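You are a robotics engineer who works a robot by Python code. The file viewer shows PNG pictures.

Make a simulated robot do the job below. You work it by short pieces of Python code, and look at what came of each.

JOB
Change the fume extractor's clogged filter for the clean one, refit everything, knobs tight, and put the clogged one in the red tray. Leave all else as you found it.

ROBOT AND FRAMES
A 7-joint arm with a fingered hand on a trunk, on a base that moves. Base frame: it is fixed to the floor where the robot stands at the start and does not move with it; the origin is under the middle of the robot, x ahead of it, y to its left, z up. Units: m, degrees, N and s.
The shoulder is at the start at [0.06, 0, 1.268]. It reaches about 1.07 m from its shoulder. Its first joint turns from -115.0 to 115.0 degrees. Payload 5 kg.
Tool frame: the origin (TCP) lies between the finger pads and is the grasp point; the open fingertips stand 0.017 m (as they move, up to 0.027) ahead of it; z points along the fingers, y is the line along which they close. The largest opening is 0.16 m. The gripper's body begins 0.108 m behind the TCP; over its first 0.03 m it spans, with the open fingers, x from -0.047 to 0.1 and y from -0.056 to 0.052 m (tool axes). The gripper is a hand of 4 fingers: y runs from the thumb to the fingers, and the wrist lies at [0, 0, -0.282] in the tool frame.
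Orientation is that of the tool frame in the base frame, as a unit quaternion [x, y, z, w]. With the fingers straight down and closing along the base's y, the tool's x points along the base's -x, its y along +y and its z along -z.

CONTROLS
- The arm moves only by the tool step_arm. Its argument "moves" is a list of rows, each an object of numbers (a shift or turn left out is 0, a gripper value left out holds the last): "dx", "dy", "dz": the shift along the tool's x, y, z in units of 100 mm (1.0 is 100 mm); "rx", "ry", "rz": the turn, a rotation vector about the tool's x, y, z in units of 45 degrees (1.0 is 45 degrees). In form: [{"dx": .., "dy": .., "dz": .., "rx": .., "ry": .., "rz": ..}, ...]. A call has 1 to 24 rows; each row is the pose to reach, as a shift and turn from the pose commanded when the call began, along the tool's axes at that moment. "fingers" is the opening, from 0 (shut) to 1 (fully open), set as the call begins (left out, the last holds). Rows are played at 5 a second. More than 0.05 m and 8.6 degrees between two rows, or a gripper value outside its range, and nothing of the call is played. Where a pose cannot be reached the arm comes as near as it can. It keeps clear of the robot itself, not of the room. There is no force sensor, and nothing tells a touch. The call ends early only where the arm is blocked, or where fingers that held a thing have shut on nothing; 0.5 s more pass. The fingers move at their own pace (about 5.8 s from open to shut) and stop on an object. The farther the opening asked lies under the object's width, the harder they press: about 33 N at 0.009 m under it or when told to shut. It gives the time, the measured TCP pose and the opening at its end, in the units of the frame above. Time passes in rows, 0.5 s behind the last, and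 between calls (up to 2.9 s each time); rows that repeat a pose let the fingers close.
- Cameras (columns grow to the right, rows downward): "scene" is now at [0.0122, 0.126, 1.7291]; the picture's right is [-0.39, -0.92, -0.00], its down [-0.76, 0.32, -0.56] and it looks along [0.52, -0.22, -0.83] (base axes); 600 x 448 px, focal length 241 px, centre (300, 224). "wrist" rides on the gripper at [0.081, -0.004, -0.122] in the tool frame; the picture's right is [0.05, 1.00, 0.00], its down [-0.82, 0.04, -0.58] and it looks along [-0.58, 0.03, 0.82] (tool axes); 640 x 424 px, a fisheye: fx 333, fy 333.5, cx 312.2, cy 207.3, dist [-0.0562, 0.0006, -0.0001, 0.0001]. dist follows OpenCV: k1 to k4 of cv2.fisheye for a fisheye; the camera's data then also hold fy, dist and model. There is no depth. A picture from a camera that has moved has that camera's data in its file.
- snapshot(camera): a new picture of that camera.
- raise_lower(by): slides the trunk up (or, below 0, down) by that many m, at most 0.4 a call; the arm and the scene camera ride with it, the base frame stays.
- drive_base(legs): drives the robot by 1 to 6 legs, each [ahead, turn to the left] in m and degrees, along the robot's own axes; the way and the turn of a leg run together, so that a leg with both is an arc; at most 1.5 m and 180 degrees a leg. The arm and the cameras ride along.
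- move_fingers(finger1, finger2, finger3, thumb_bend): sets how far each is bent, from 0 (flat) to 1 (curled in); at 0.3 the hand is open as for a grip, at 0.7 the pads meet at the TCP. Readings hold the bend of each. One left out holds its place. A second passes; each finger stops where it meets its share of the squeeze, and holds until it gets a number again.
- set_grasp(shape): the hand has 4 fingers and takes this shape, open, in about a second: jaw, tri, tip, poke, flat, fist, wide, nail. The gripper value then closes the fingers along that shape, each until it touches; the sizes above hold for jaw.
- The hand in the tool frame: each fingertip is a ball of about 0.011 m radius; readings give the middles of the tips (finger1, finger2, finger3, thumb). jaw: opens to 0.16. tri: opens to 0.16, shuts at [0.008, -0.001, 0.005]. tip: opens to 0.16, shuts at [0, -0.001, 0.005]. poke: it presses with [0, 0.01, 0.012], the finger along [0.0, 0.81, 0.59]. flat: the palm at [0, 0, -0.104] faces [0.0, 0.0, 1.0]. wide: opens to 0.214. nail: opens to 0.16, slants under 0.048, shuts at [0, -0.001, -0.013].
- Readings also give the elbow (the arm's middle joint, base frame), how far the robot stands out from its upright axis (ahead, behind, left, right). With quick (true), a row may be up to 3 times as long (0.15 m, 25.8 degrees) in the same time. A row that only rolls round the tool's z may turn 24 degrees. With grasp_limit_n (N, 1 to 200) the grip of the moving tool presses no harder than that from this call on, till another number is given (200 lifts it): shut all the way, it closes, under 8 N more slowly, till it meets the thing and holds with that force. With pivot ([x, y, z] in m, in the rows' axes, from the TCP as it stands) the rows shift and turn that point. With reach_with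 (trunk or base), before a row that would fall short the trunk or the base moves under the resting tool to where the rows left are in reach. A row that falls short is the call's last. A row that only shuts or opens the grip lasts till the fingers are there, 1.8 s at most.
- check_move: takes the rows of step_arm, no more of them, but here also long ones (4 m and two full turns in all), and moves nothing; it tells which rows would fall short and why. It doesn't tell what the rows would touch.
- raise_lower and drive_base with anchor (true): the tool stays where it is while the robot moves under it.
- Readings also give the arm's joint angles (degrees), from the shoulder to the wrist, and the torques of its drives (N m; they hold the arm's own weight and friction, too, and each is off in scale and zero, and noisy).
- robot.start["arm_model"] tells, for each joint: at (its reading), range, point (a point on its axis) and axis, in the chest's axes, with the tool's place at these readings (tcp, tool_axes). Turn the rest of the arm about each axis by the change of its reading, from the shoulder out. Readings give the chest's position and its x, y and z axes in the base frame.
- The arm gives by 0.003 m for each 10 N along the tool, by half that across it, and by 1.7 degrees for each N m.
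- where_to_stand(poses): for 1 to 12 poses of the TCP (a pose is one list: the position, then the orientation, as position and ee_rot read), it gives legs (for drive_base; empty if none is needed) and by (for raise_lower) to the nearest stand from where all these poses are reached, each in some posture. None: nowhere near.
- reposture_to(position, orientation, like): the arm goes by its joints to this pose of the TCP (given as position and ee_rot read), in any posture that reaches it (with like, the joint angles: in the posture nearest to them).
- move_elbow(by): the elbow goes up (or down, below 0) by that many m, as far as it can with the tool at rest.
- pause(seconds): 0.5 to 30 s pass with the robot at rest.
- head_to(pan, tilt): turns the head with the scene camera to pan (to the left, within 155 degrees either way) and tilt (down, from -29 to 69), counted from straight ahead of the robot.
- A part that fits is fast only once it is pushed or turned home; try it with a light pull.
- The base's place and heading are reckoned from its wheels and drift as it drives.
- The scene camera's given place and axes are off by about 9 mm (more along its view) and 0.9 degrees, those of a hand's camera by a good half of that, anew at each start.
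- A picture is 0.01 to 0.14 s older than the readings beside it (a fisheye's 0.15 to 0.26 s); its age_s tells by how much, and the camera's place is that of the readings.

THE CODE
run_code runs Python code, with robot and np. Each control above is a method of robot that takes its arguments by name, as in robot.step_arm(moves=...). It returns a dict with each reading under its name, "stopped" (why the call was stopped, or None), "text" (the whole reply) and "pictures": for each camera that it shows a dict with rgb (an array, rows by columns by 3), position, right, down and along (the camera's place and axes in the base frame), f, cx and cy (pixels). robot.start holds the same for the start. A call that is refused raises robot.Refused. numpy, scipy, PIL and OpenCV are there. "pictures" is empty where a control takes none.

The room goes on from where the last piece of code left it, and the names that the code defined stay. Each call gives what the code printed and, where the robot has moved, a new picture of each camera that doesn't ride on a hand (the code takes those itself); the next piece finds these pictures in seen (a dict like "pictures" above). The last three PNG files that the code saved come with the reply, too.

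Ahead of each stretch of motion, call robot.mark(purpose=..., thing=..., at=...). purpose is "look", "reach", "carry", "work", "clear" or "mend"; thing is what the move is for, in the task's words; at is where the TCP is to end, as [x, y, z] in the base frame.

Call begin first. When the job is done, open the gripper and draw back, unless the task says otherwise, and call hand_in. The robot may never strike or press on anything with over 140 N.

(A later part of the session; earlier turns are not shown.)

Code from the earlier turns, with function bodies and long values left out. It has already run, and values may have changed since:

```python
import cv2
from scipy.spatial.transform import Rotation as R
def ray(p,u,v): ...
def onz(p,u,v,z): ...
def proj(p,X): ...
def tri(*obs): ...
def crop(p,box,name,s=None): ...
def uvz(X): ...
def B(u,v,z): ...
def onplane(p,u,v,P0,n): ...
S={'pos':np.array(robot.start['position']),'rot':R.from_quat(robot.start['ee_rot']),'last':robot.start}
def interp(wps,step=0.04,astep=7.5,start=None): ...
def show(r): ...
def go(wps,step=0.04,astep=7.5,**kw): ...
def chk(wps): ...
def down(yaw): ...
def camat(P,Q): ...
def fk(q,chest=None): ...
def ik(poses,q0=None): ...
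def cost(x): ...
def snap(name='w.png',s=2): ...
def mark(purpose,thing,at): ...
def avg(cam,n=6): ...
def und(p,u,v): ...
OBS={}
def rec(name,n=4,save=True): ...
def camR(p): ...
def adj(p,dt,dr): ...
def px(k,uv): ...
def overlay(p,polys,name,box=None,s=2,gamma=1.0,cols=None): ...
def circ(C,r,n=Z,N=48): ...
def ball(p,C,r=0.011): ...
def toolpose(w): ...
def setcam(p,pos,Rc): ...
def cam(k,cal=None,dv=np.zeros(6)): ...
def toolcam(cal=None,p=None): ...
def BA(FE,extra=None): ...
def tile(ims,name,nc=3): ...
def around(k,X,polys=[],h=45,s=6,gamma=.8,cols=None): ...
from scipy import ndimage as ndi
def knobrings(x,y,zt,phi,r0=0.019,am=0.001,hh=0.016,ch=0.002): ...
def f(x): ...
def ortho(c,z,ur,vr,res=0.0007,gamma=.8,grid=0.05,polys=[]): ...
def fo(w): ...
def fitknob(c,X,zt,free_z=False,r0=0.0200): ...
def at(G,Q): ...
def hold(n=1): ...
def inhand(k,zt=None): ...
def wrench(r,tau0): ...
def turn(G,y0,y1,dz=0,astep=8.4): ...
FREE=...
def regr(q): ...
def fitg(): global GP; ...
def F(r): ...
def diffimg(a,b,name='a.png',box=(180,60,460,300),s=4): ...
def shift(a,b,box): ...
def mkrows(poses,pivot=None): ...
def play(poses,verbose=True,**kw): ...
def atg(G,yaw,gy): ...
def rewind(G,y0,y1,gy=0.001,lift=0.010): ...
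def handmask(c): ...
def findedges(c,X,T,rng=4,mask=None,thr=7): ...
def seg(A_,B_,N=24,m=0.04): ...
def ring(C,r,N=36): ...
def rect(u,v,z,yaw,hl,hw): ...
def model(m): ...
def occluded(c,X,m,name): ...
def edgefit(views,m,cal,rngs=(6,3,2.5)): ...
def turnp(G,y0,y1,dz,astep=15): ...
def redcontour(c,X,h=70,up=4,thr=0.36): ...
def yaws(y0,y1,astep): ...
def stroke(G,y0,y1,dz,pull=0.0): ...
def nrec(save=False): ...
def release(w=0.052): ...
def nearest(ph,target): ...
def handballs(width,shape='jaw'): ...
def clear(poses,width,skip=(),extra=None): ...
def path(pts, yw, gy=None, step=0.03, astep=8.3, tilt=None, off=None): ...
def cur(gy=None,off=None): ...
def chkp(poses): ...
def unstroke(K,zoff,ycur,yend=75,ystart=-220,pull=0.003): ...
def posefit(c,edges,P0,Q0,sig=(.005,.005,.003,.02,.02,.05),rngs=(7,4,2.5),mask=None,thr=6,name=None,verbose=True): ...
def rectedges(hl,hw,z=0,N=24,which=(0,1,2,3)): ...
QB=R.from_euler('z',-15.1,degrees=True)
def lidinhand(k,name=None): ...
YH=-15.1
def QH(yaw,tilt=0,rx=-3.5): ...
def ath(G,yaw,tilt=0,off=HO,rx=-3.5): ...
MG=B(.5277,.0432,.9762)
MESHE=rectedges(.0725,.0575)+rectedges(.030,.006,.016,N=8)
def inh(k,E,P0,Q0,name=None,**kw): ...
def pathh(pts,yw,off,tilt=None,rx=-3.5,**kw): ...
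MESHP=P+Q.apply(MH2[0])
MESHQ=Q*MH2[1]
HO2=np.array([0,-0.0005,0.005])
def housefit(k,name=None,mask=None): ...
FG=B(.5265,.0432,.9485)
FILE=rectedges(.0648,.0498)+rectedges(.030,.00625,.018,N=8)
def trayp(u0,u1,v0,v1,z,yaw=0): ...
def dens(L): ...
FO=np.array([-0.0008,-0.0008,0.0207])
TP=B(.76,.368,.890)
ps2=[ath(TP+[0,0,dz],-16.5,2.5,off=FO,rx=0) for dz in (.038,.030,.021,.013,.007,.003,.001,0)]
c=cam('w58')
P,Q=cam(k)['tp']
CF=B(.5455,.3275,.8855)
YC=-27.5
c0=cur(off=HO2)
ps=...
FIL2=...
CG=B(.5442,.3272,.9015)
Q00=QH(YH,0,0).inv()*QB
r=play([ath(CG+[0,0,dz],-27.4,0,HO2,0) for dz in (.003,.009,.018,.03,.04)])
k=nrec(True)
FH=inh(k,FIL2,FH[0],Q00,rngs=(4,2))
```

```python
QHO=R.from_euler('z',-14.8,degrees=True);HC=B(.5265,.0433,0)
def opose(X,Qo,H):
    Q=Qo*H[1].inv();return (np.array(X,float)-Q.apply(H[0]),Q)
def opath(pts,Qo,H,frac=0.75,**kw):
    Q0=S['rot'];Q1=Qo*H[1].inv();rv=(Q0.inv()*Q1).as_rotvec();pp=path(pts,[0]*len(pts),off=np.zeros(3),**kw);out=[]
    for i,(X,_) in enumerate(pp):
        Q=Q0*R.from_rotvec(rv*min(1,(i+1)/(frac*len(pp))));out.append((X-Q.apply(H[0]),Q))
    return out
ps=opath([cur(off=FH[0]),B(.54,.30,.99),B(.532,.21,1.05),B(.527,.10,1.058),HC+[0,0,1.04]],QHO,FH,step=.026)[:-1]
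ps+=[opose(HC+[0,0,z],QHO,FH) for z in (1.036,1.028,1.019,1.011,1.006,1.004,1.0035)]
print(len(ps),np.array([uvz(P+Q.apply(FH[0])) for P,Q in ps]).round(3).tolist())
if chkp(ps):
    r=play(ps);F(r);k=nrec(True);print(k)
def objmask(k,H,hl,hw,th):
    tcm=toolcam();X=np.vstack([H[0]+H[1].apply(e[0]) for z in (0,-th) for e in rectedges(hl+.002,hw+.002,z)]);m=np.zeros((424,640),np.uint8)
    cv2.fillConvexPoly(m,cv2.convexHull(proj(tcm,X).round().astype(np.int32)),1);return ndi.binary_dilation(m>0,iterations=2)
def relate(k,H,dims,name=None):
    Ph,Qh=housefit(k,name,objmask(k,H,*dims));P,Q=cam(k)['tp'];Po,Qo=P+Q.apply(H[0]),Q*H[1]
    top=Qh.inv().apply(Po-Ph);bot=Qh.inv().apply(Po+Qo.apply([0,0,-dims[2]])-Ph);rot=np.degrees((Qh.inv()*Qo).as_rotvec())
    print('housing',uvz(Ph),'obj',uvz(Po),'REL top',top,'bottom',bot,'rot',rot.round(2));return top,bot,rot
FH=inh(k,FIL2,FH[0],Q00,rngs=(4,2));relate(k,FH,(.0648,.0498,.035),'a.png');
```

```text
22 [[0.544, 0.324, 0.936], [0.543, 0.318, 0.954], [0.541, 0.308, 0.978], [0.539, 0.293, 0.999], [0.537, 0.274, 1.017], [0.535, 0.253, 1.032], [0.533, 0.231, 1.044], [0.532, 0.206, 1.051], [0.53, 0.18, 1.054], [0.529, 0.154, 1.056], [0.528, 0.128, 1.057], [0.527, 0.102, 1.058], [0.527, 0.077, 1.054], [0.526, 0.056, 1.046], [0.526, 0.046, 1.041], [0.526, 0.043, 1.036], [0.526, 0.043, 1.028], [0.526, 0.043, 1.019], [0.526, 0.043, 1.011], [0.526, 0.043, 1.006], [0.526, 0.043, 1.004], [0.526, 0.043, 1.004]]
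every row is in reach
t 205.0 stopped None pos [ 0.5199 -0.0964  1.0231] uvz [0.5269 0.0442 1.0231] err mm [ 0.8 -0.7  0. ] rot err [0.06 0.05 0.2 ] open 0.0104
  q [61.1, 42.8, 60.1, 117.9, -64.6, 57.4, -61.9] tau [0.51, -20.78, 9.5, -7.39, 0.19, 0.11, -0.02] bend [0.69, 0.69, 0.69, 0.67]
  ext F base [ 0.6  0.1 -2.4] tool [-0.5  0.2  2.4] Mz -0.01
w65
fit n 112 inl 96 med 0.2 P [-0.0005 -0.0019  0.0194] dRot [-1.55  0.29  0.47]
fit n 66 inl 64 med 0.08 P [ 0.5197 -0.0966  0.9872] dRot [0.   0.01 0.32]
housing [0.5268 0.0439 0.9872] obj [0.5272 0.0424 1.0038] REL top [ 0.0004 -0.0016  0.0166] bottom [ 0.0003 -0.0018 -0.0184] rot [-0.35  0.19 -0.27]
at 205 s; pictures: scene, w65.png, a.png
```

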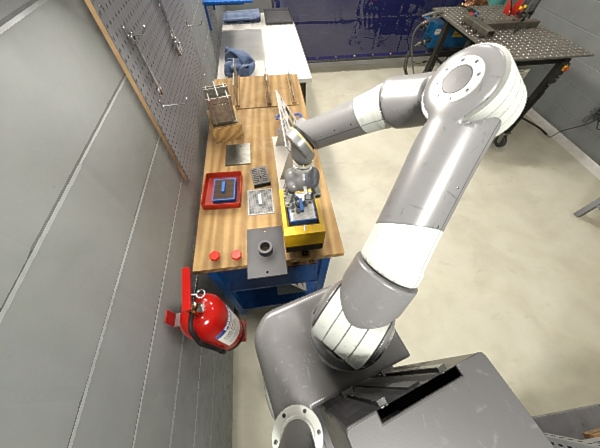

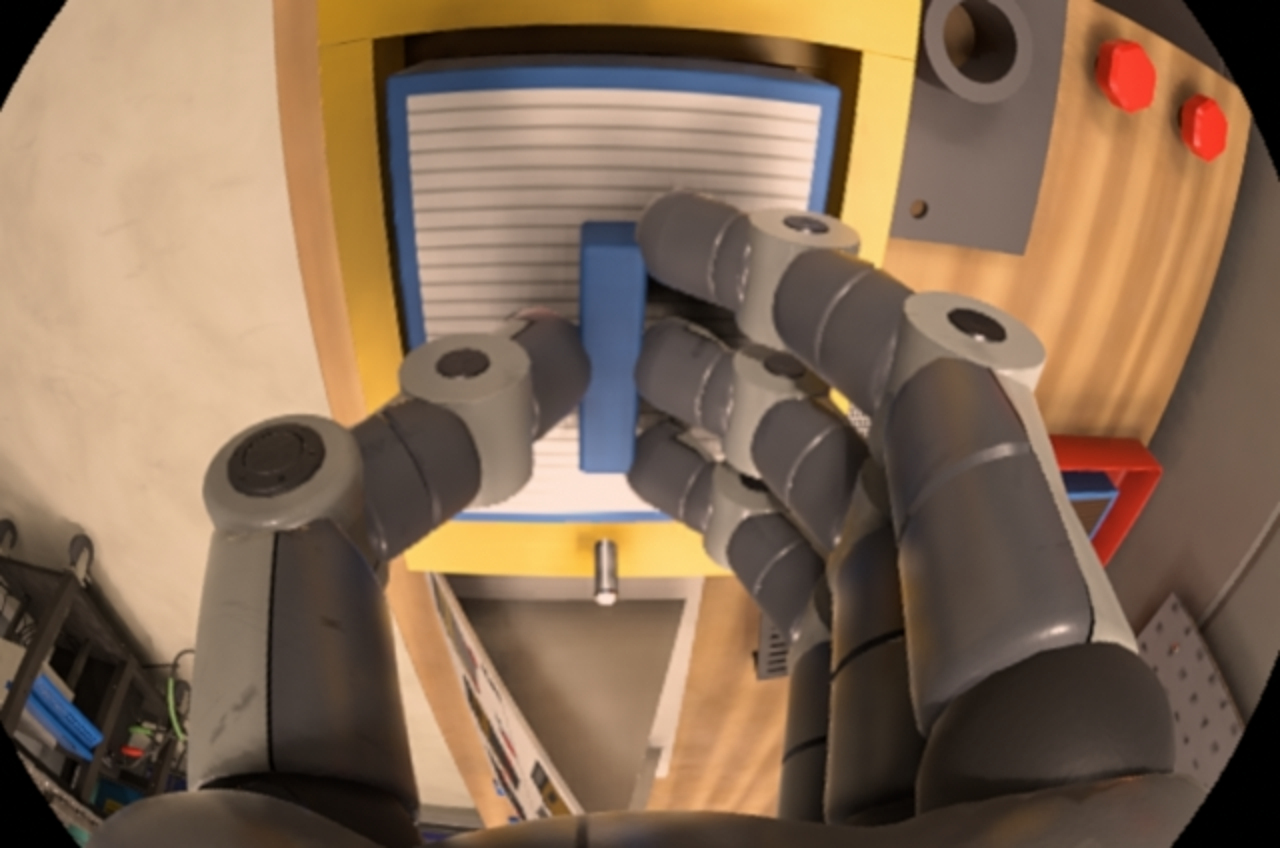

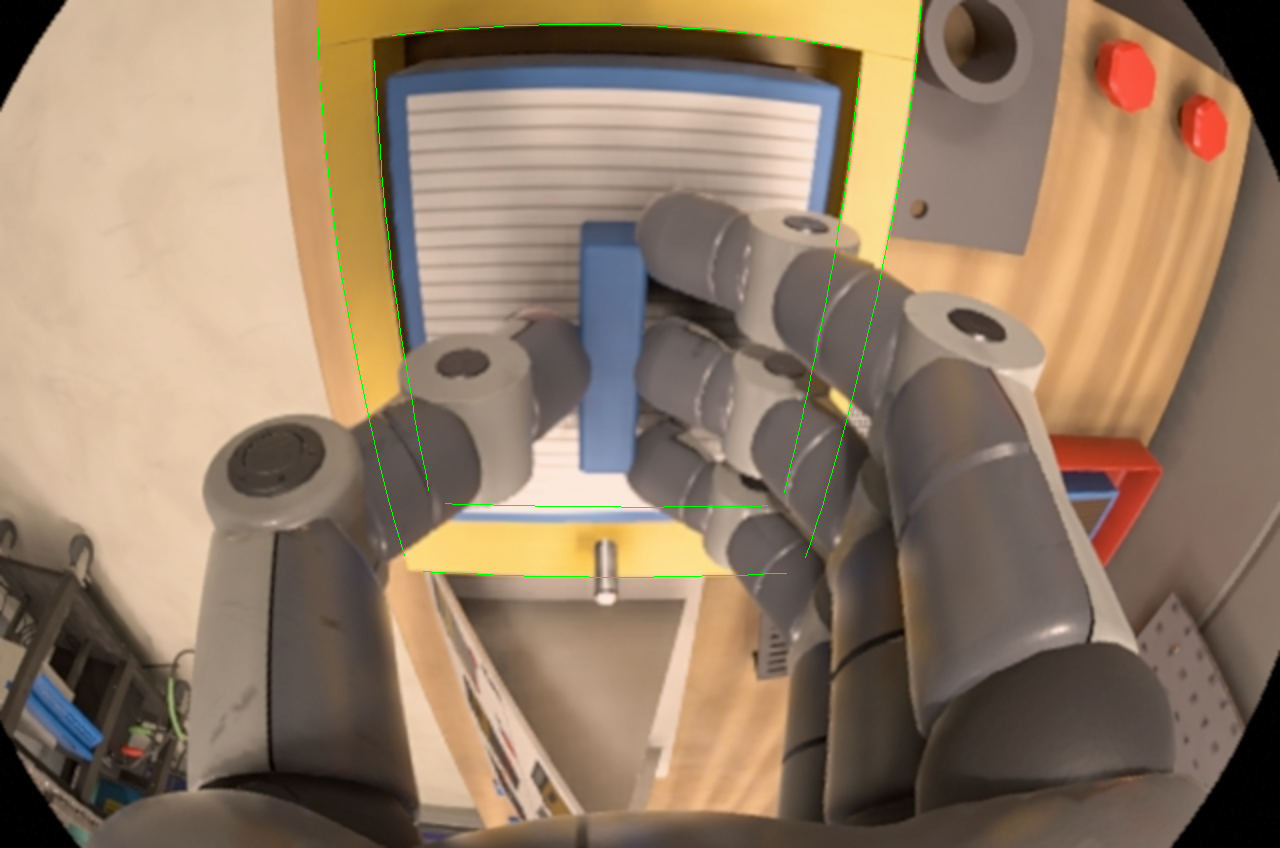

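```python
HT=HC+B(0,.0014,0);QT=R.from_euler('z',-14.6,degrees=True)
r=play([opose(HT+[0,0,z],QT,FH) for z in (1.002,.999,.996,.993,.990,.987,.986)]);Wr=F(r);k=nrec();FH1=inh(k,FIL2,FH[0],FH[1],rngs=(4,2));top,bot,rot=relate(k,FH1,(.0648,.0498,.035))
if Wr[2]<1.5 and abs(rot).max()<1.5:
    r=play([opose(HT+[0,0,z],QT,FH) for z in (.982,.975,.967,.959,.951,.945,.941,.939)]);Wr=F(r)
k=nrec(True);FH1=inh(k,FIL2,FH[0],FH[1],rngs=(4,2));top,bot,rot=relate(k,FH1,(.0648,.0498,.0))
```

```text
t 206.8 stopped None pos [ 0.5195 -0.0938  1.0042] uvz [0.5258 0.0466 1.0042] err mm [ 0.1  0.5 -1.2] rot err [ 0.5   0.19 -0.01] open 0.0104
  q [59.4, 44.4, 57.9, 118.2, -66.2, 55.4, -60.0] tau [-0.02, -20.73, 9.43, -6.76, 0.25, 0.25, -0.05] bend [0.69, 0.69, 0.69, 0.67]
  ext F base [ 0.9 -0.2 -1.8] tool [-0.9 -0.   1.8] Mz -0.04
fit n 115 inl 103 med 0.03 P [-0.0004 -0.002   0.0192] dRot [-0.12  0.29  0.27]
fit n 92 inl 92 med 0.25 P [ 0.519  -0.0962  0.9872] dRot [0.07 0.02 0.37]
housing [0.526  0.0441 0.9872] obj [0.5267 0.0445 0.9855] REL top [ 0.0007  0.0003 -0.0018] bottom [ 0.0005 -0.     -0.0368] rot [-0.59  0.46  0.39]
t 208.6 stopped None pos [ 0.5205 -0.0945  0.9581] uvz [0.527  0.0462 0.9581] err mm [ 1.1 -0.2 -0.3] rot err [ 0.5   0.19 -0.01] open 0.0105
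  q [56.1, 49.1, 53.2, 118.0, -71.5, 51.3, -54.5] tau [-0.05, -21.7, 9.63, -6.41, 0.13, 0.11, 0.01] bend [0.69, 0.69, 0.69, 0.67]
  ext F base [-0.2  0.  -1.3] tool [ 0.2 -0.1  1.3] Mz 0.02
fit n 80 inl 76 med 0.24 P [-0.0005 -0.0017  0.019 ] dRot [-1.02  0.23 -0.24]
fit n 94 inl 90 med 0.27 P [ 0.52   -0.0971  0.9857] dRot [-0.14  0.05  0.43]
housing [0.5272 0.0436 0.9857] obj [0.5274 0.0444 0.9391] REL top [ 0.0003  0.0009 -0.0466] bottom [ 0.0003  0.0009 -0.0466] rot [-1.38  0.39 -0.15]
at 209 s; pictures: scene, w67.png
```

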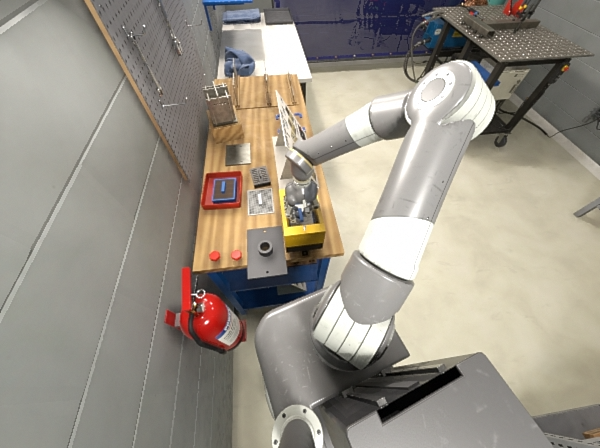

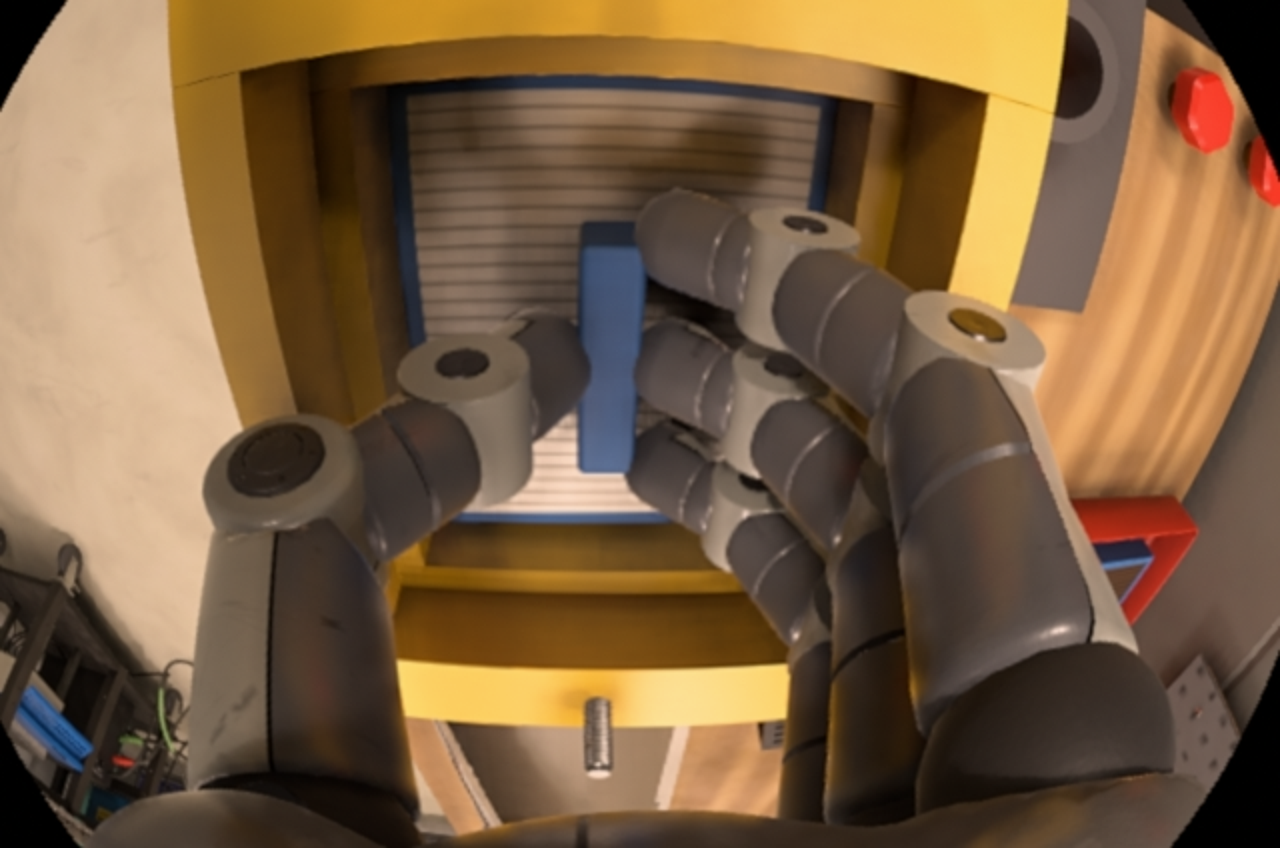

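```python
HT2=HT+B(0,-.0004,0)
r=play([opose(HT2+[0,0,z],QT,FH) for z in (.937,.935,.933,.932)]);Wr=F(r)
k=nrec(True);FH1=inh(k,FIL2,FH[0],FH[1],rngs=(4,2));top,bot,rot=relate(k,FH1,(.0648,.0498,.0))
```

```text
t 209.6 stopped None pos [ 0.5187 -0.0968  0.9551] uvz [0.5259 0.0435 0.9551] err mm [-0.6 -2.1  3.7] rot err [ 0.24 -0.01 -0.01] open 0.0108
  q [56.1, 49.4, 52.7, 118.0, -71.7, 50.7, -54.2] tau [0.11, -19.45, 7.71, -5.23, 0.0, -0.14, 0.0] bend [0.69, 0.69, 0.69, 0.67]
  ext F base [-1.1  0.1  7.1] tool [ 1.  -0.  -7.1] Mz 0.01
fit n 85 inl 81 med 0.18 P [-0.0006 -0.0021  0.0195] dRot [ 0.61 -0.34 -0.13]
fit n 96 inl 86 med 0.27 P [ 0.5185 -0.0977  0.9879] dRot [ 0.05 -0.03  0.35]
housing [0.5259 0.0426 0.9879] obj [0.5268 0.0417 0.9359] REL top [ 0.0008 -0.0009 -0.052 ] bottom [ 0.0008 -0.0009 -0.052 ] rot [ 0.37 -0.32 -0.  ]
at 210 s; pictures: scene, w68.png
```

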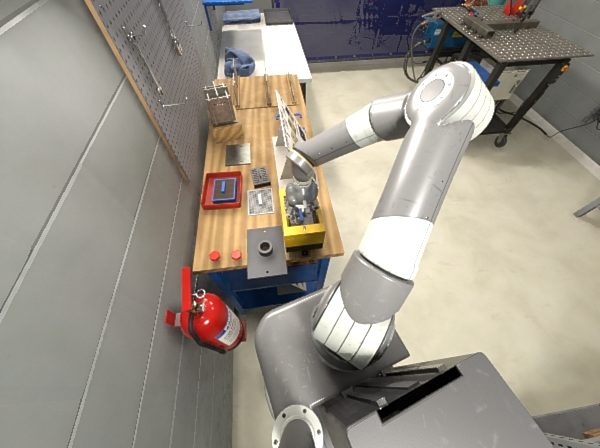

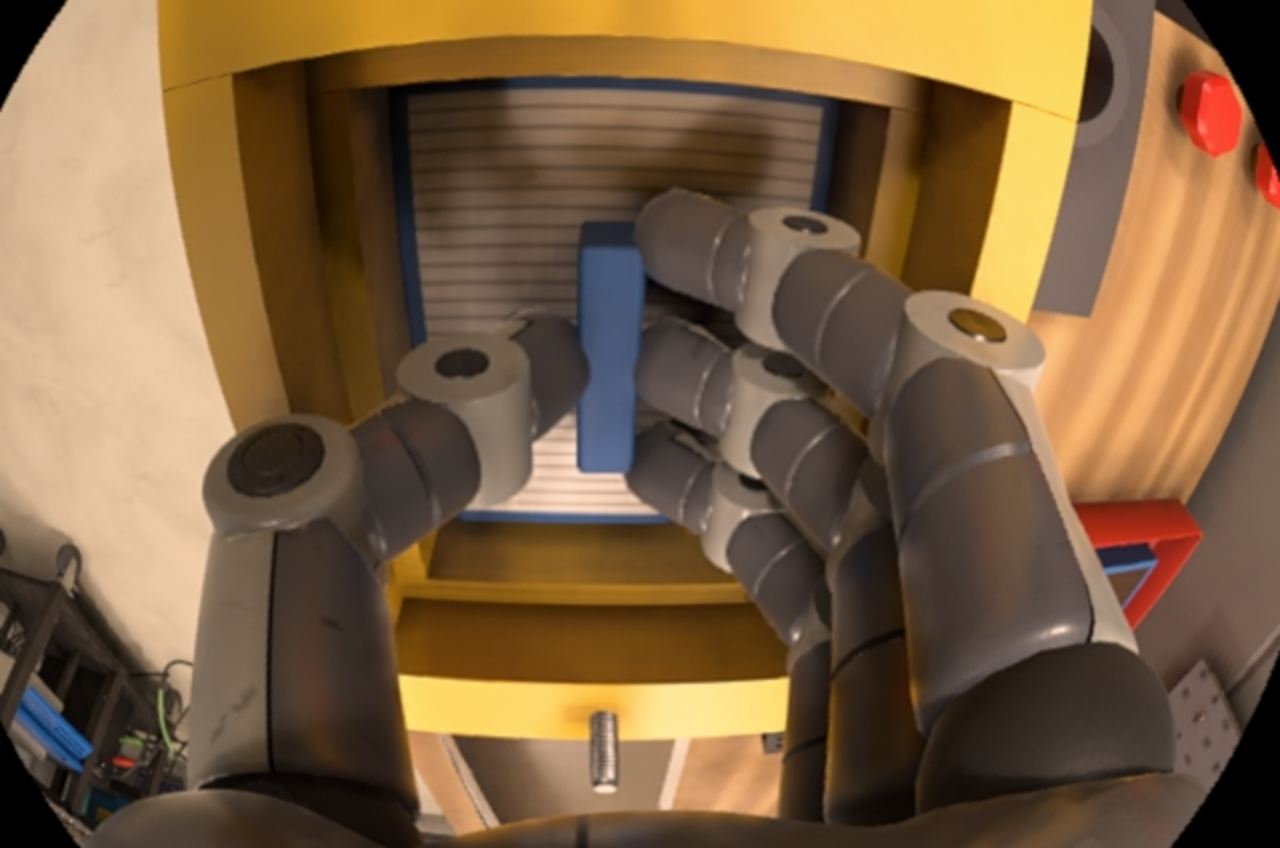

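```python
mark('clear','clean filter',HC+[0,0,1.03])
r=play([opose(HT2+[0,0,z],QT,FH) for z in (.9345,.936,.9365,.937)],fingers=fo(.019));F(r)
assert r['opening']>.016
c0=cur(off=HO2)
r=play([ath(c0+[0,0,dz],YH,0,HO2,-1) for dz in (.004,.012,.024,.04,.058,.07,.074)]);F(r);k=nrec(True)
FH1=posefit(cam(k),FIL2,HC+[0,0,.935],QHO,sig=(.003,.003,.002,.01,.01,.03),mask=handmask(OBS[k]),rngs=(3,2));print(uvz(FH1[0]),uvz(housefit(k)[0]))
assert FH1[0][2]<.94
YM=-14.8
ps=pathh([cur(off=HO2),B(.57,.13,1.04),B(.65,.205,.99),MESHP+[0,0,.05]],[YH,YH,YM,YM],HO2,rx=-1,step=.028)
print(len(ps),clear(ps,.03))
if chkp(ps):
    mark('reach','mesh',MESHP+[0,0,.018]);r=play(ps,fingers=fo(.026));k=nrec(True);print(k)
    MH=posefit(cam(k),MESHE,MESHP,MESHQ,sig=(.003,.003,.002,.005,.005,.03),mask=handmask(OBS[k]),rngs=(3,2));print(uvz(MH[0]),MH[1].as_euler('zyx',degrees=True))
```

```text
t 210.5 stopped None pos [ 0.5194 -0.0949  0.9555] uvz [0.526  0.0455 0.9555] err mm [ 0.1 -0.2 -0.9] rot err [ 0.23 -0.12 -0.02] open 0.0161
  q [56.1, 49.2, 52.8, 118.2, -71.6, 50.6, -54.1] tau [0.16, -21.37, 8.79, -6.26, 0.0, 0.23, 0.04] bend [0.67, 0.67, 0.67, 0.65]
  ext F base [-0.2  0.8  0.5] tool [ 0.4  0.7 -0.4] Mz 0.05
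t 212.3 stopped None pos [ 0.5194 -0.0965  1.0316] uvz [0.5265 0.044  1.0316] err mm [ 0.  -1.8  1.2] rot err [ 0.27 -0.25  0.07] open 0.0192
  q [61.6, 42.2, 61.3, 117.9, -64.7, 58.5, -62.4] tau [0.33, -19.67, 9.03, -8.3, 0.22, 0.21, -0.11] bend [0.65, 0.66, 0.65, 0.65]
  ext F base [ 0.4  0.4 -2.2] tool [-0.3  0.5  2.2] Mz -0.08
fit n 97 inl 70 med 0.42 P [ 0.5204 -0.0984  0.9353] dRot [-0.2  -0.5   0.16]
fit n 88 inl 87 med 0.26 P [ 0.5187 -0.0981  0.9908] dRot [0.16 0.18 0.28]
[0.5279 0.0424 0.9353] [0.5263 0.0423 0.9908]
14 {'housing': 0.024, 'clean': 0.065, 'grey': 0.051, 'trayN': 0.046, 'trayF': 0.043}
every row is in reach
t 215.3 stopped None pos [0.7228 0.0188 0.913 ] uvz [0.6922 0.2089 0.913 ] err mm [ 0.2 -0.5 -0.7] rot err [ 0.4  -0.16  0.37] open 0.0267
  q [25.7, 69.1, 47.2, 75.3, -71.7, 67.9, -63.0] tau [0.12, -31.64, 10.51, -7.17, 0.07, 0.1, -0.04] bend [0.63, 0.64, 0.64, 0.63]
w70
fit n 81 inl 78 med 0.03 P [0.7233 0.0179 0.8575] dRot [ 0.04  0.02 -0.01]
[0.6929 0.2082 0.8575] [-14.7652   0.3084   0.0495]
at 215 s; pictures: scene, w69.png, w70.png
```

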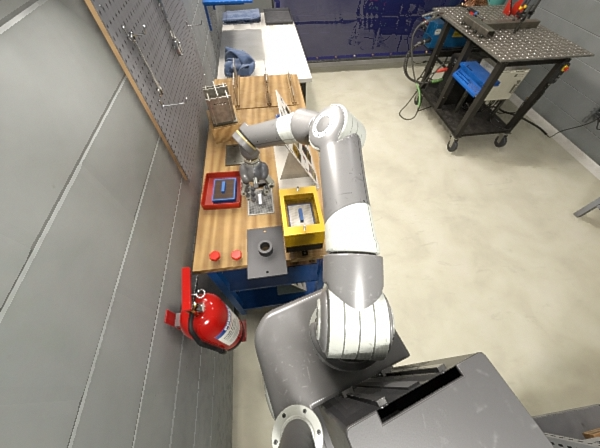

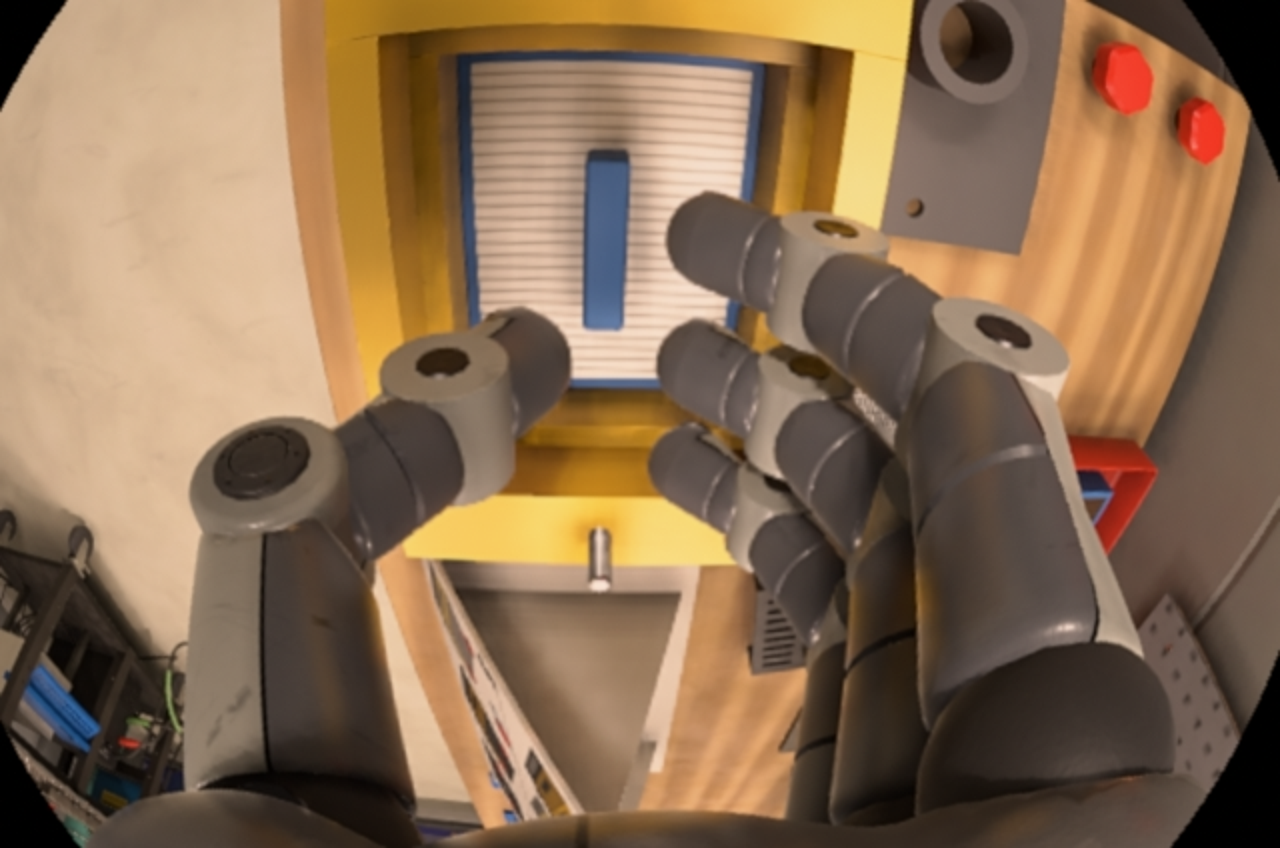

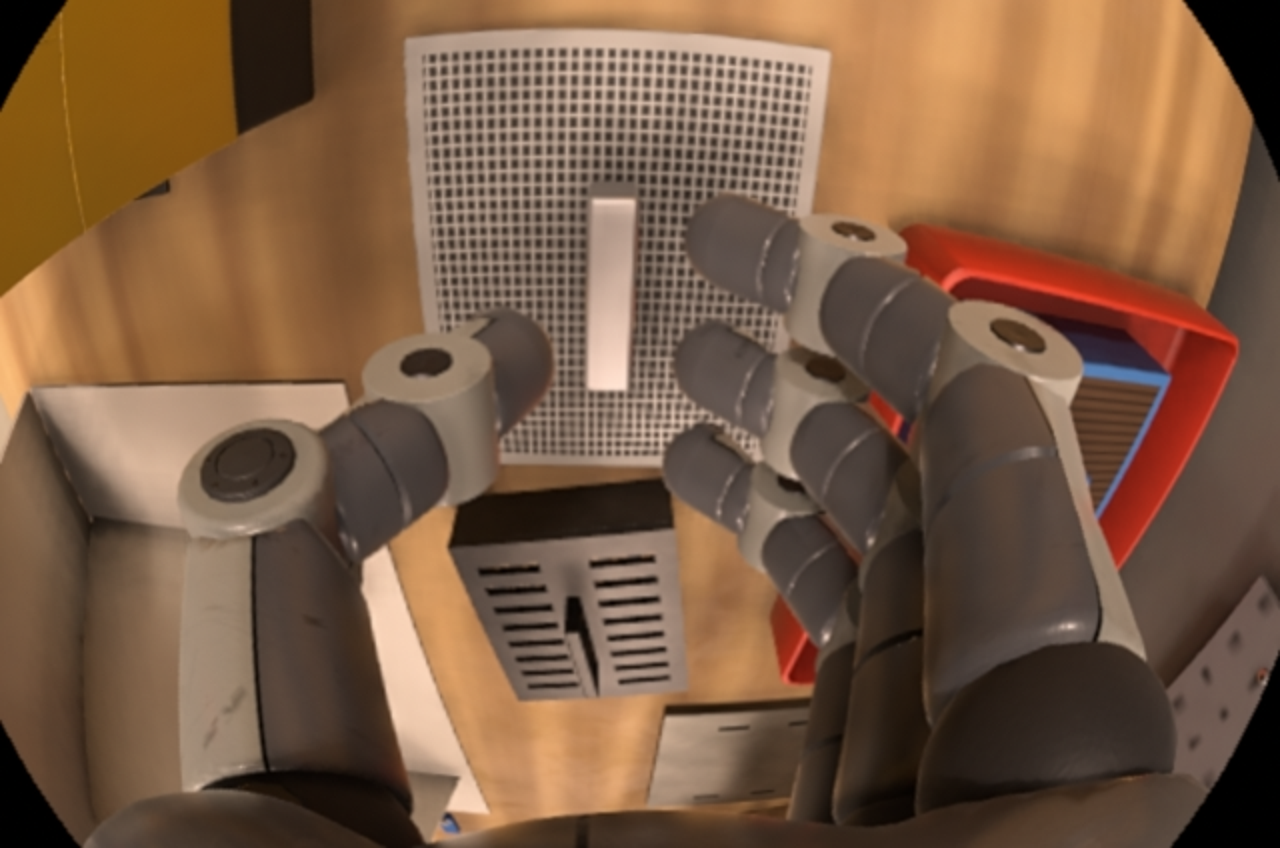

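```python
MG2=B(.6935,.2088,.871)
r=play(pathh([cur(off=HO2),MG2],[YM,YM],HO2,rx=-2,step=.011));F(r)
r=play(hold(1),fingers=fo(0.004));F(r);print(r['fingertips']);assert .006<r['opening']<.015
mark('carry','mesh',MG+[0,0,.007])
r=play([ath(MG2+[0,0,dz],YM,0,HO2,-2) for dz in (.003,.009,.018,.03,.04)]);F(r);k=nrec(True)
MH=inh(k,MESHE,[0.001,-.001,.018],QH(YM,0,-2).inv()*QHO,sig=(.004,.004,.003,.02,.015,.03))
assert MH[0][2]<.023
ps=opath([cur(off=MH[0]),B(.67,.21,.96),B(.60,.19,1.025),B(.545,.09,1.035),HC+[0,0,1.02]],QHO,MH,step=.026)[:-1]
ps+=[opose(HC+[0,0,z],QHO,MH) for z in (1.016,1.010,1.006,1.004,1.0035)]
print(len(ps),np.array([uvz(P+Q.apply(MH[0])) for P,Q in ps]).round(3).tolist(),clear(ps,.012));chkp(ps)
```

```text
t 216.8 stopped None pos [0.724  0.0172 0.8757] uvz [0.6938 0.2076 0.8757] err mm [-0.1 -1.5 -0.3] rot err [ 0.28  0.11 -0.09] open 0.0268
  q [25.2, 72.9, 46.0, 73.4, -71.5, 64.9, -63.4] tau [-0.14, -31.52, 10.06, -6.76, 0.14, 0.07, 0.03] bend [0.63, 0.64, 0.64, 0.63]
  ext F base [-0.1 -0.   1. ] tool [ 0.1 -0.  -1. ] Mz 0.04
t 218.3 stopped None pos [0.7251 0.0174 0.8748] uvz [0.6948 0.2081 0.8748] err mm [ 1.  -1.3 -1.2] rot err [ 0.27 -0.   -0.1 ] open 0.0121
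  q [25.3, 72.9, 46.0, 73.5, -71.5, 64.7, -63.3] tau [0.48, -32.39, 10.56, -6.86, 0.14, 0.09, 0.0] bend [0.68, 0.69, 0.69, 0.67]
  ext F base [ 0.2  0.3 -0.7] tool [-0.2  0.3  0.7] Mz 0.01
[[0.0296, 0.0138, 0.0063], [0.0014, 0.0137, 0.0058], [-0.0303, 0.0128, 0.006], [0.0001, -0.0176, 0.0025]]
t 219.8 stopped None pos [0.7241 0.018  0.9154] uvz [0.6937 0.2084 0.9154] err mm [-0.  -0.7 -0.6] rot err [ 0.27 -0.   -0.1 ] open 0.012
  q [26.5, 69.3, 48.0, 75.2, -71.1, 67.8, -64.4] tau [-0.5, -31.6, 10.62, -8.11, 0.21, 0.18, -0.04] bend [0.68, 0.69, 0.69, 0.67]
  ext F base [-0.1  0.  -0.8] tool [ 0.1 -0.1  0.8] Mz -0.02
fit n 63 inl 63 med 0.02 P [ 0.0018 -0.0014  0.0161] dRot [-0.53  0.32 -0.46]
20 [[0.69, 0.209, 0.908], [0.685, 0.211, 0.926], [0.676, 0.211, 0.949], [0.664, 0.208, 0.97], [0.649, 0.204, 0.99], [0.631, 0.199, 1.007], [0.612, 0.193, 1.02], [0.59, 0.184, 1.027], [0.576, 0.165, 1.031], [0.565, 0.142, 1.033], [0.557, 0.119, 1.034], [0.548, 0.096, 1.035], [0.538, 0.074, 1.032], [0.531, 0.055, 1.025], [0.527, 0.045, 1.021], [0.526, 0.043, 1.016], [0.526, 0.043, 1.01], [0.526, 0.043, 1.006], [0.526, 0.043, 1.004], [0.526, 0.043, 1.004]] {'housing': 0.01, 'grey': 0.056, 'trayN': 0.058, 'trayF': 0.055}
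every row is in reach
at 220 s; pictures: scene, w71.png
```

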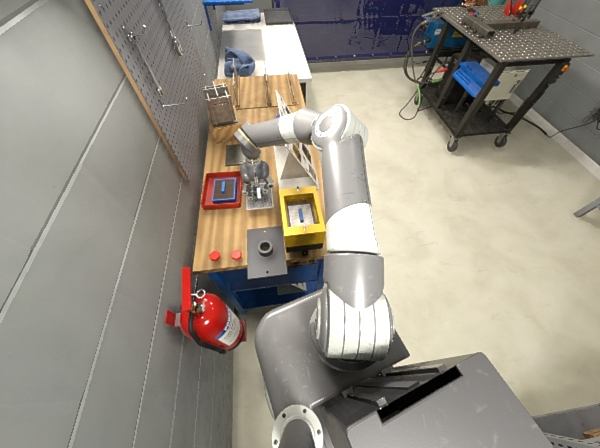

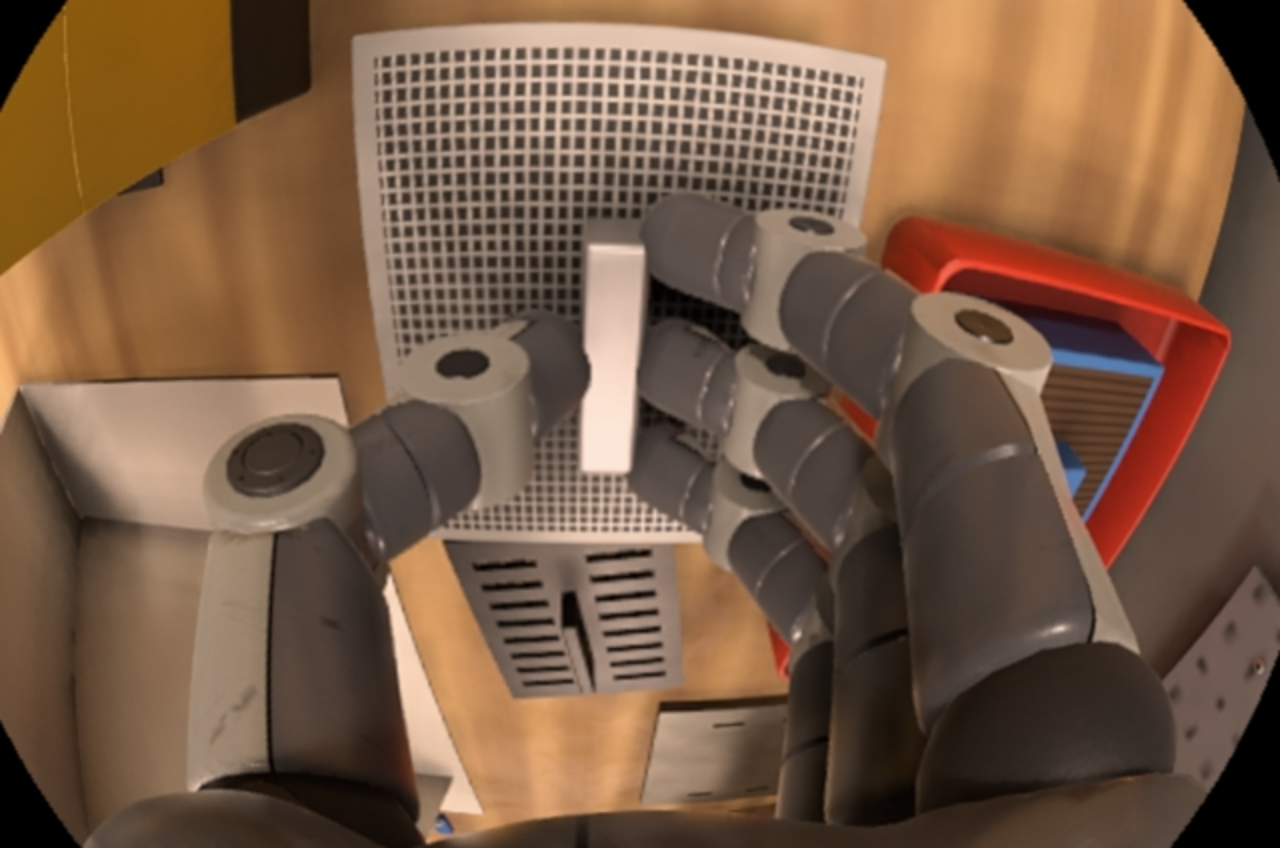

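```python
r=play(ps);F(r);k=nrec(True);print(k)
MH1=inh(k,MESHE,MH[0],MH[1],sig=(.004,.004,.003,.02,.015,.03),rngs=(3,2));top,bot,rot=relate(k,MH1,(.0725,.0575,.008),'a.png')
print('reference, mesh in pocket');m48=inh('w48',MESHE,[0.0023,-0.0005,0.016],QH(YH).inv()*QHO,sig=(.004,.004,.003,.01,.005,.03),rngs=(3,2));relate('w48',m48,(.0725,.0575,.0));
m46=inh('w46',MESHE,[0.001,0.0005,0.019],QH(YH,0,0).inv()*QHO,sig=(.004,.004,.003,.01,.005,.03),rngs=(4,2));relate('w46',m46,(.0725,.0575,.0));
```

```text
t 224.2 stopped None pos [ 0.5213 -0.0973  1.0196] uvz [0.5285 0.0437 1.0196] err mm [ 0.2 -0.4 -0.1] rot err [ 0.39 -0.1   0.14] open 0.0119
  q [62.0, 43.8, 60.4, 117.9, -64.8, 56.6, -63.1] tau [-0.16, -19.94, 9.6, -7.87, 0.17, 0.06, -0.02] bend [0.68, 0.69, 0.69, 0.67]
  ext F base [-0.3 -0.  -1.5] tool [ 0.3 -0.2  1.5] Mz -0.01
w72
fit n 60 inl 60 med 0.06 P [ 0.0022 -0.0013  0.016 ] dRot [-0.12 -0.12  0.07]
fit n 34 inl 34 med 0.0 P [ 0.5195 -0.0971  0.9873] dRot [0.01 0.03 0.12]
housing [0.5267 0.0434 0.9873] obj [0.5262 0.0429 1.0038] REL top [-0.0005 -0.0005  0.0165] bottom [-0.0005 -0.0006  0.0085] rot [-0.41 -0.21  0.09]
reference, mesh in pocket
fit n 62 inl 58 med 0.07 P [ 0.003  -0.0004  0.016 ] dRot [-0.04 -0.05 -0.16]
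fit n 75 inl 69 med 0.47 P [ 0.5198 -0.0967  0.9881] dRot [-0.03  0.19  0.28]
housing [0.5269 0.0439 0.9881] obj [0.5258 0.0449 0.967 ] REL top [-0.001   0.0011 -0.0211] bottom [-0.001   0.0011 -0.0211] rot [-0.29 -0.45  0.04]
fit n 78 inl 70 med 0.18 P [0.002  0.0016 0.0186] dRot [ 0.12 -0.09 -0.2 ]
fit n 78 inl 73 med 0.37 P [ 0.5192 -0.097   0.987 ] dRot [-0.02  0.1   0.28]
housing [0.5264 0.0434 0.987 ] obj [0.5254 0.0434 0.966 ] REL top [-0.001  0.    -0.021] bottom [-0.001  0.    -0.021] rot [ 0.07 -0.31  0.01]
at 224 s; pictures: scene, w72.png, a.png
```

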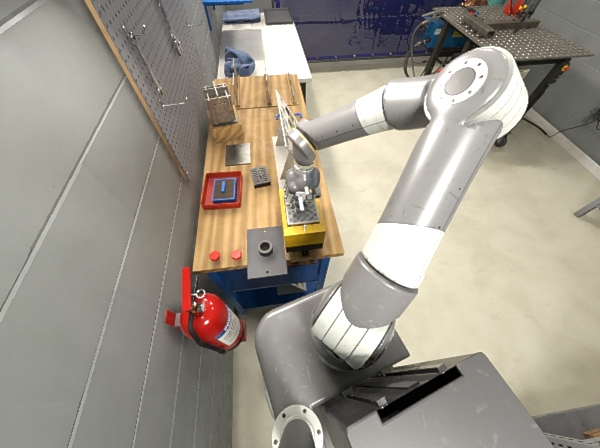

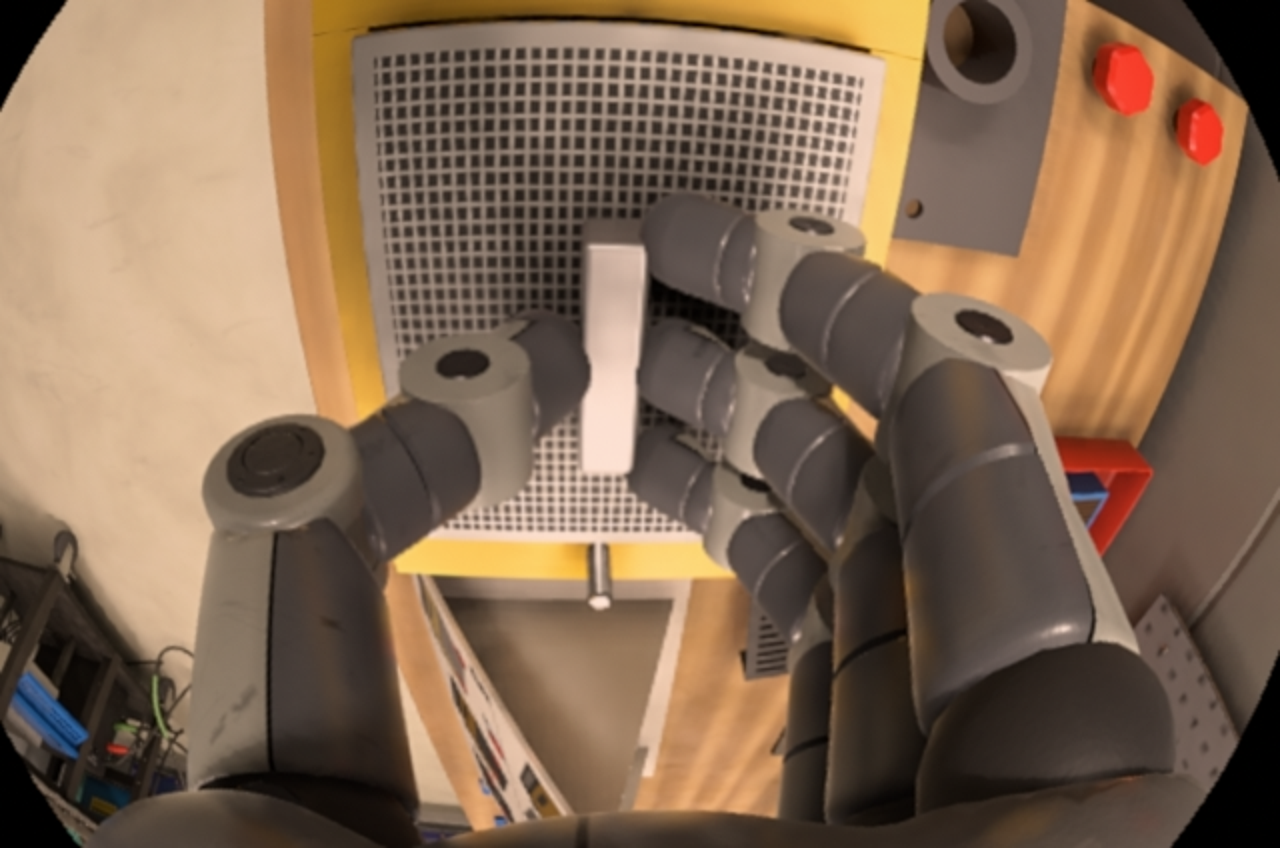

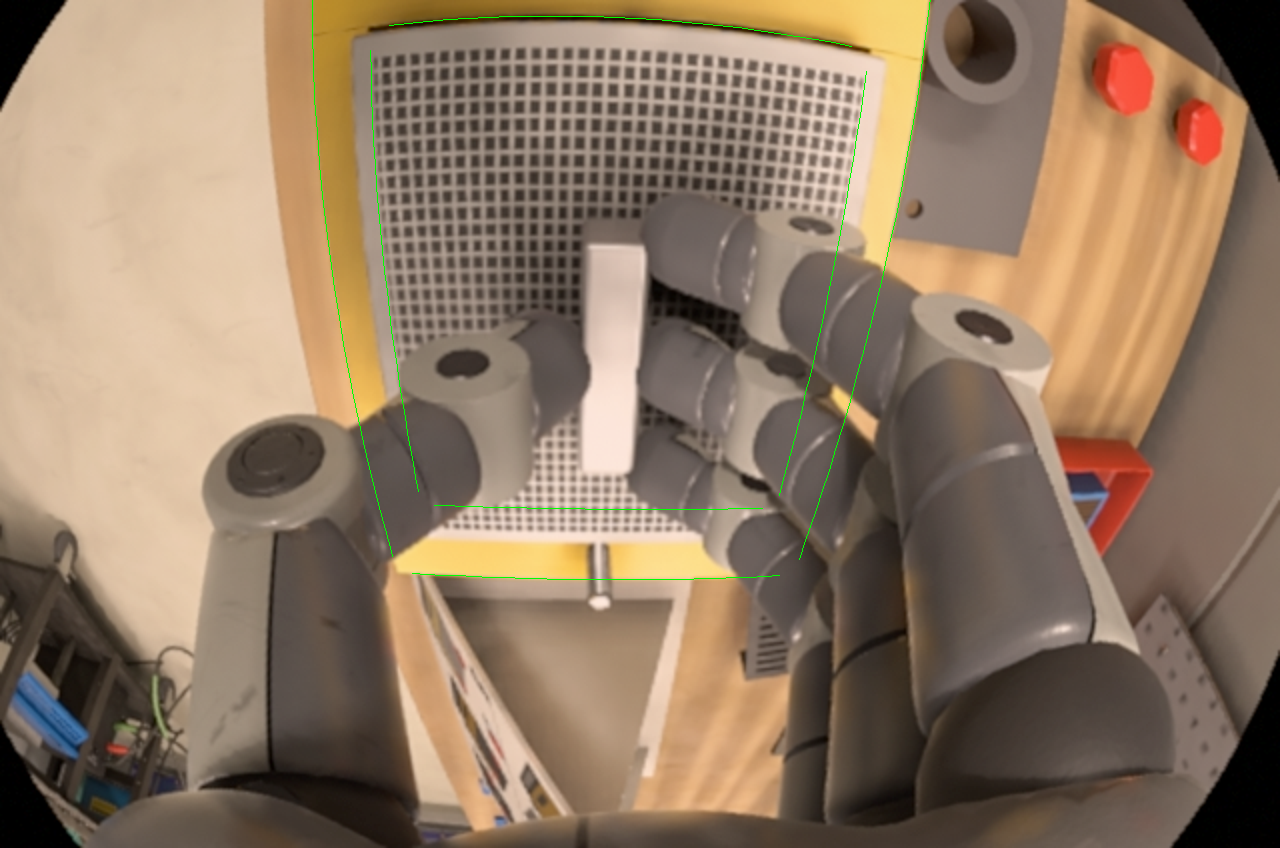

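```python
HT=HC+B(-.0004,.0004,0)
r=play([opose(HT+[0,0,z],QHO,MH) for z in (1.001,.998,.995,.992,.989,.987)]);Wr=F(r);k=nrec();MH1=inh(k,MESHE,MH[0],MH[1],sig=(.004,.004,.003,.02,.015,.03),rngs=(4,2));top,bot,rot=relate(k,MH1,(.0725,.0575,.0))
if Wr[2]<2 and abs(rot).max()<1.5:
    r=play([opose(HT+[0,0,z],QHO,MH) for z in (.983,.977,.972,.968,.966,.9645,.964)]);Wr=F(r)
k=nrec(True);MH1=inh(k,MESHE,MH[0],MH[1],sig=(.004,.004,.003,.02,.015,.03),rngs=(4,2));top,bot,rot=relate(k,MH1,(.0725,.0575,.0))
```

```text
t 225.9 stopped None pos [ 0.5214 -0.0956  1.0034] uvz [0.5281 0.0454 1.0034] err mm [0.5 0.8 0.2] rot err [ 0.39 -0.1   0.14] open 0.0119
  q [60.5, 45.1, 58.4, 118.1, -66.2, 54.7, -61.2] tau [-0.08, -20.41, 9.44, -6.9, 0.09, 0.0, 0.03] bend [0.68, 0.69, 0.69, 0.67]
  ext F base [-0.3 -0.1 -0. ] tool [ 0.3 -0.2  0. ] Mz 0.03
fit n 60 inl 60 med 0.03 P [ 0.0029 -0.0012  0.0154] dRot [ 0.06 -0.36  0.11]
fit n 35 inl 34 med 0.17 P [ 0.5197 -0.0964  0.9873] dRot [-0.22 -0.03  0.23]
housing [0.5267 0.0441 0.9873] obj [0.5251 0.0441 0.9877] REL top [-0.0015  0.      0.0004] bottom [-0.0015  0.      0.0004] rot [-0.04 -0.45  0.03]
t 227.3 stopped None pos [ 0.522  -0.0969  0.9826] uvz [0.5291 0.0443 0.9826] err mm [ 1.1 -0.5  2.4] rot err [ 0.39 -0.1   0.14] open 0.012
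  q [59.2, 47.5, 56.6, 118.0, -69.0, 53.3, -58.6] tau [-0.14, -19.57, 7.75, -5.9, 0.06, -0.18, 0.0] bend [0.69, 0.69, 0.69, 0.67]
  ext F base [-1.1  0.2  6.1] tool [ 1.   0.1 -6.1] Mz 0.02
fit n 62 inl 58 med 0.06 P [ 0.0029 -0.0012  0.0159] dRot [ 0.09 -0.3   0.16]
fit n 74 inl 67 med 0.49 P [ 0.5203 -0.0969  0.9877] dRot [-0.09  0.1   0.46]
housing [0.5274 0.0439 0.9877] obj [0.5264 0.0436 0.9667] REL top [-0.001  -0.0002 -0.0209] bottom [-0.001  -0.0002 -0.0209] rot [-0.15 -0.51 -0.08]
at 227 s; pictures: scene, w74.png
```

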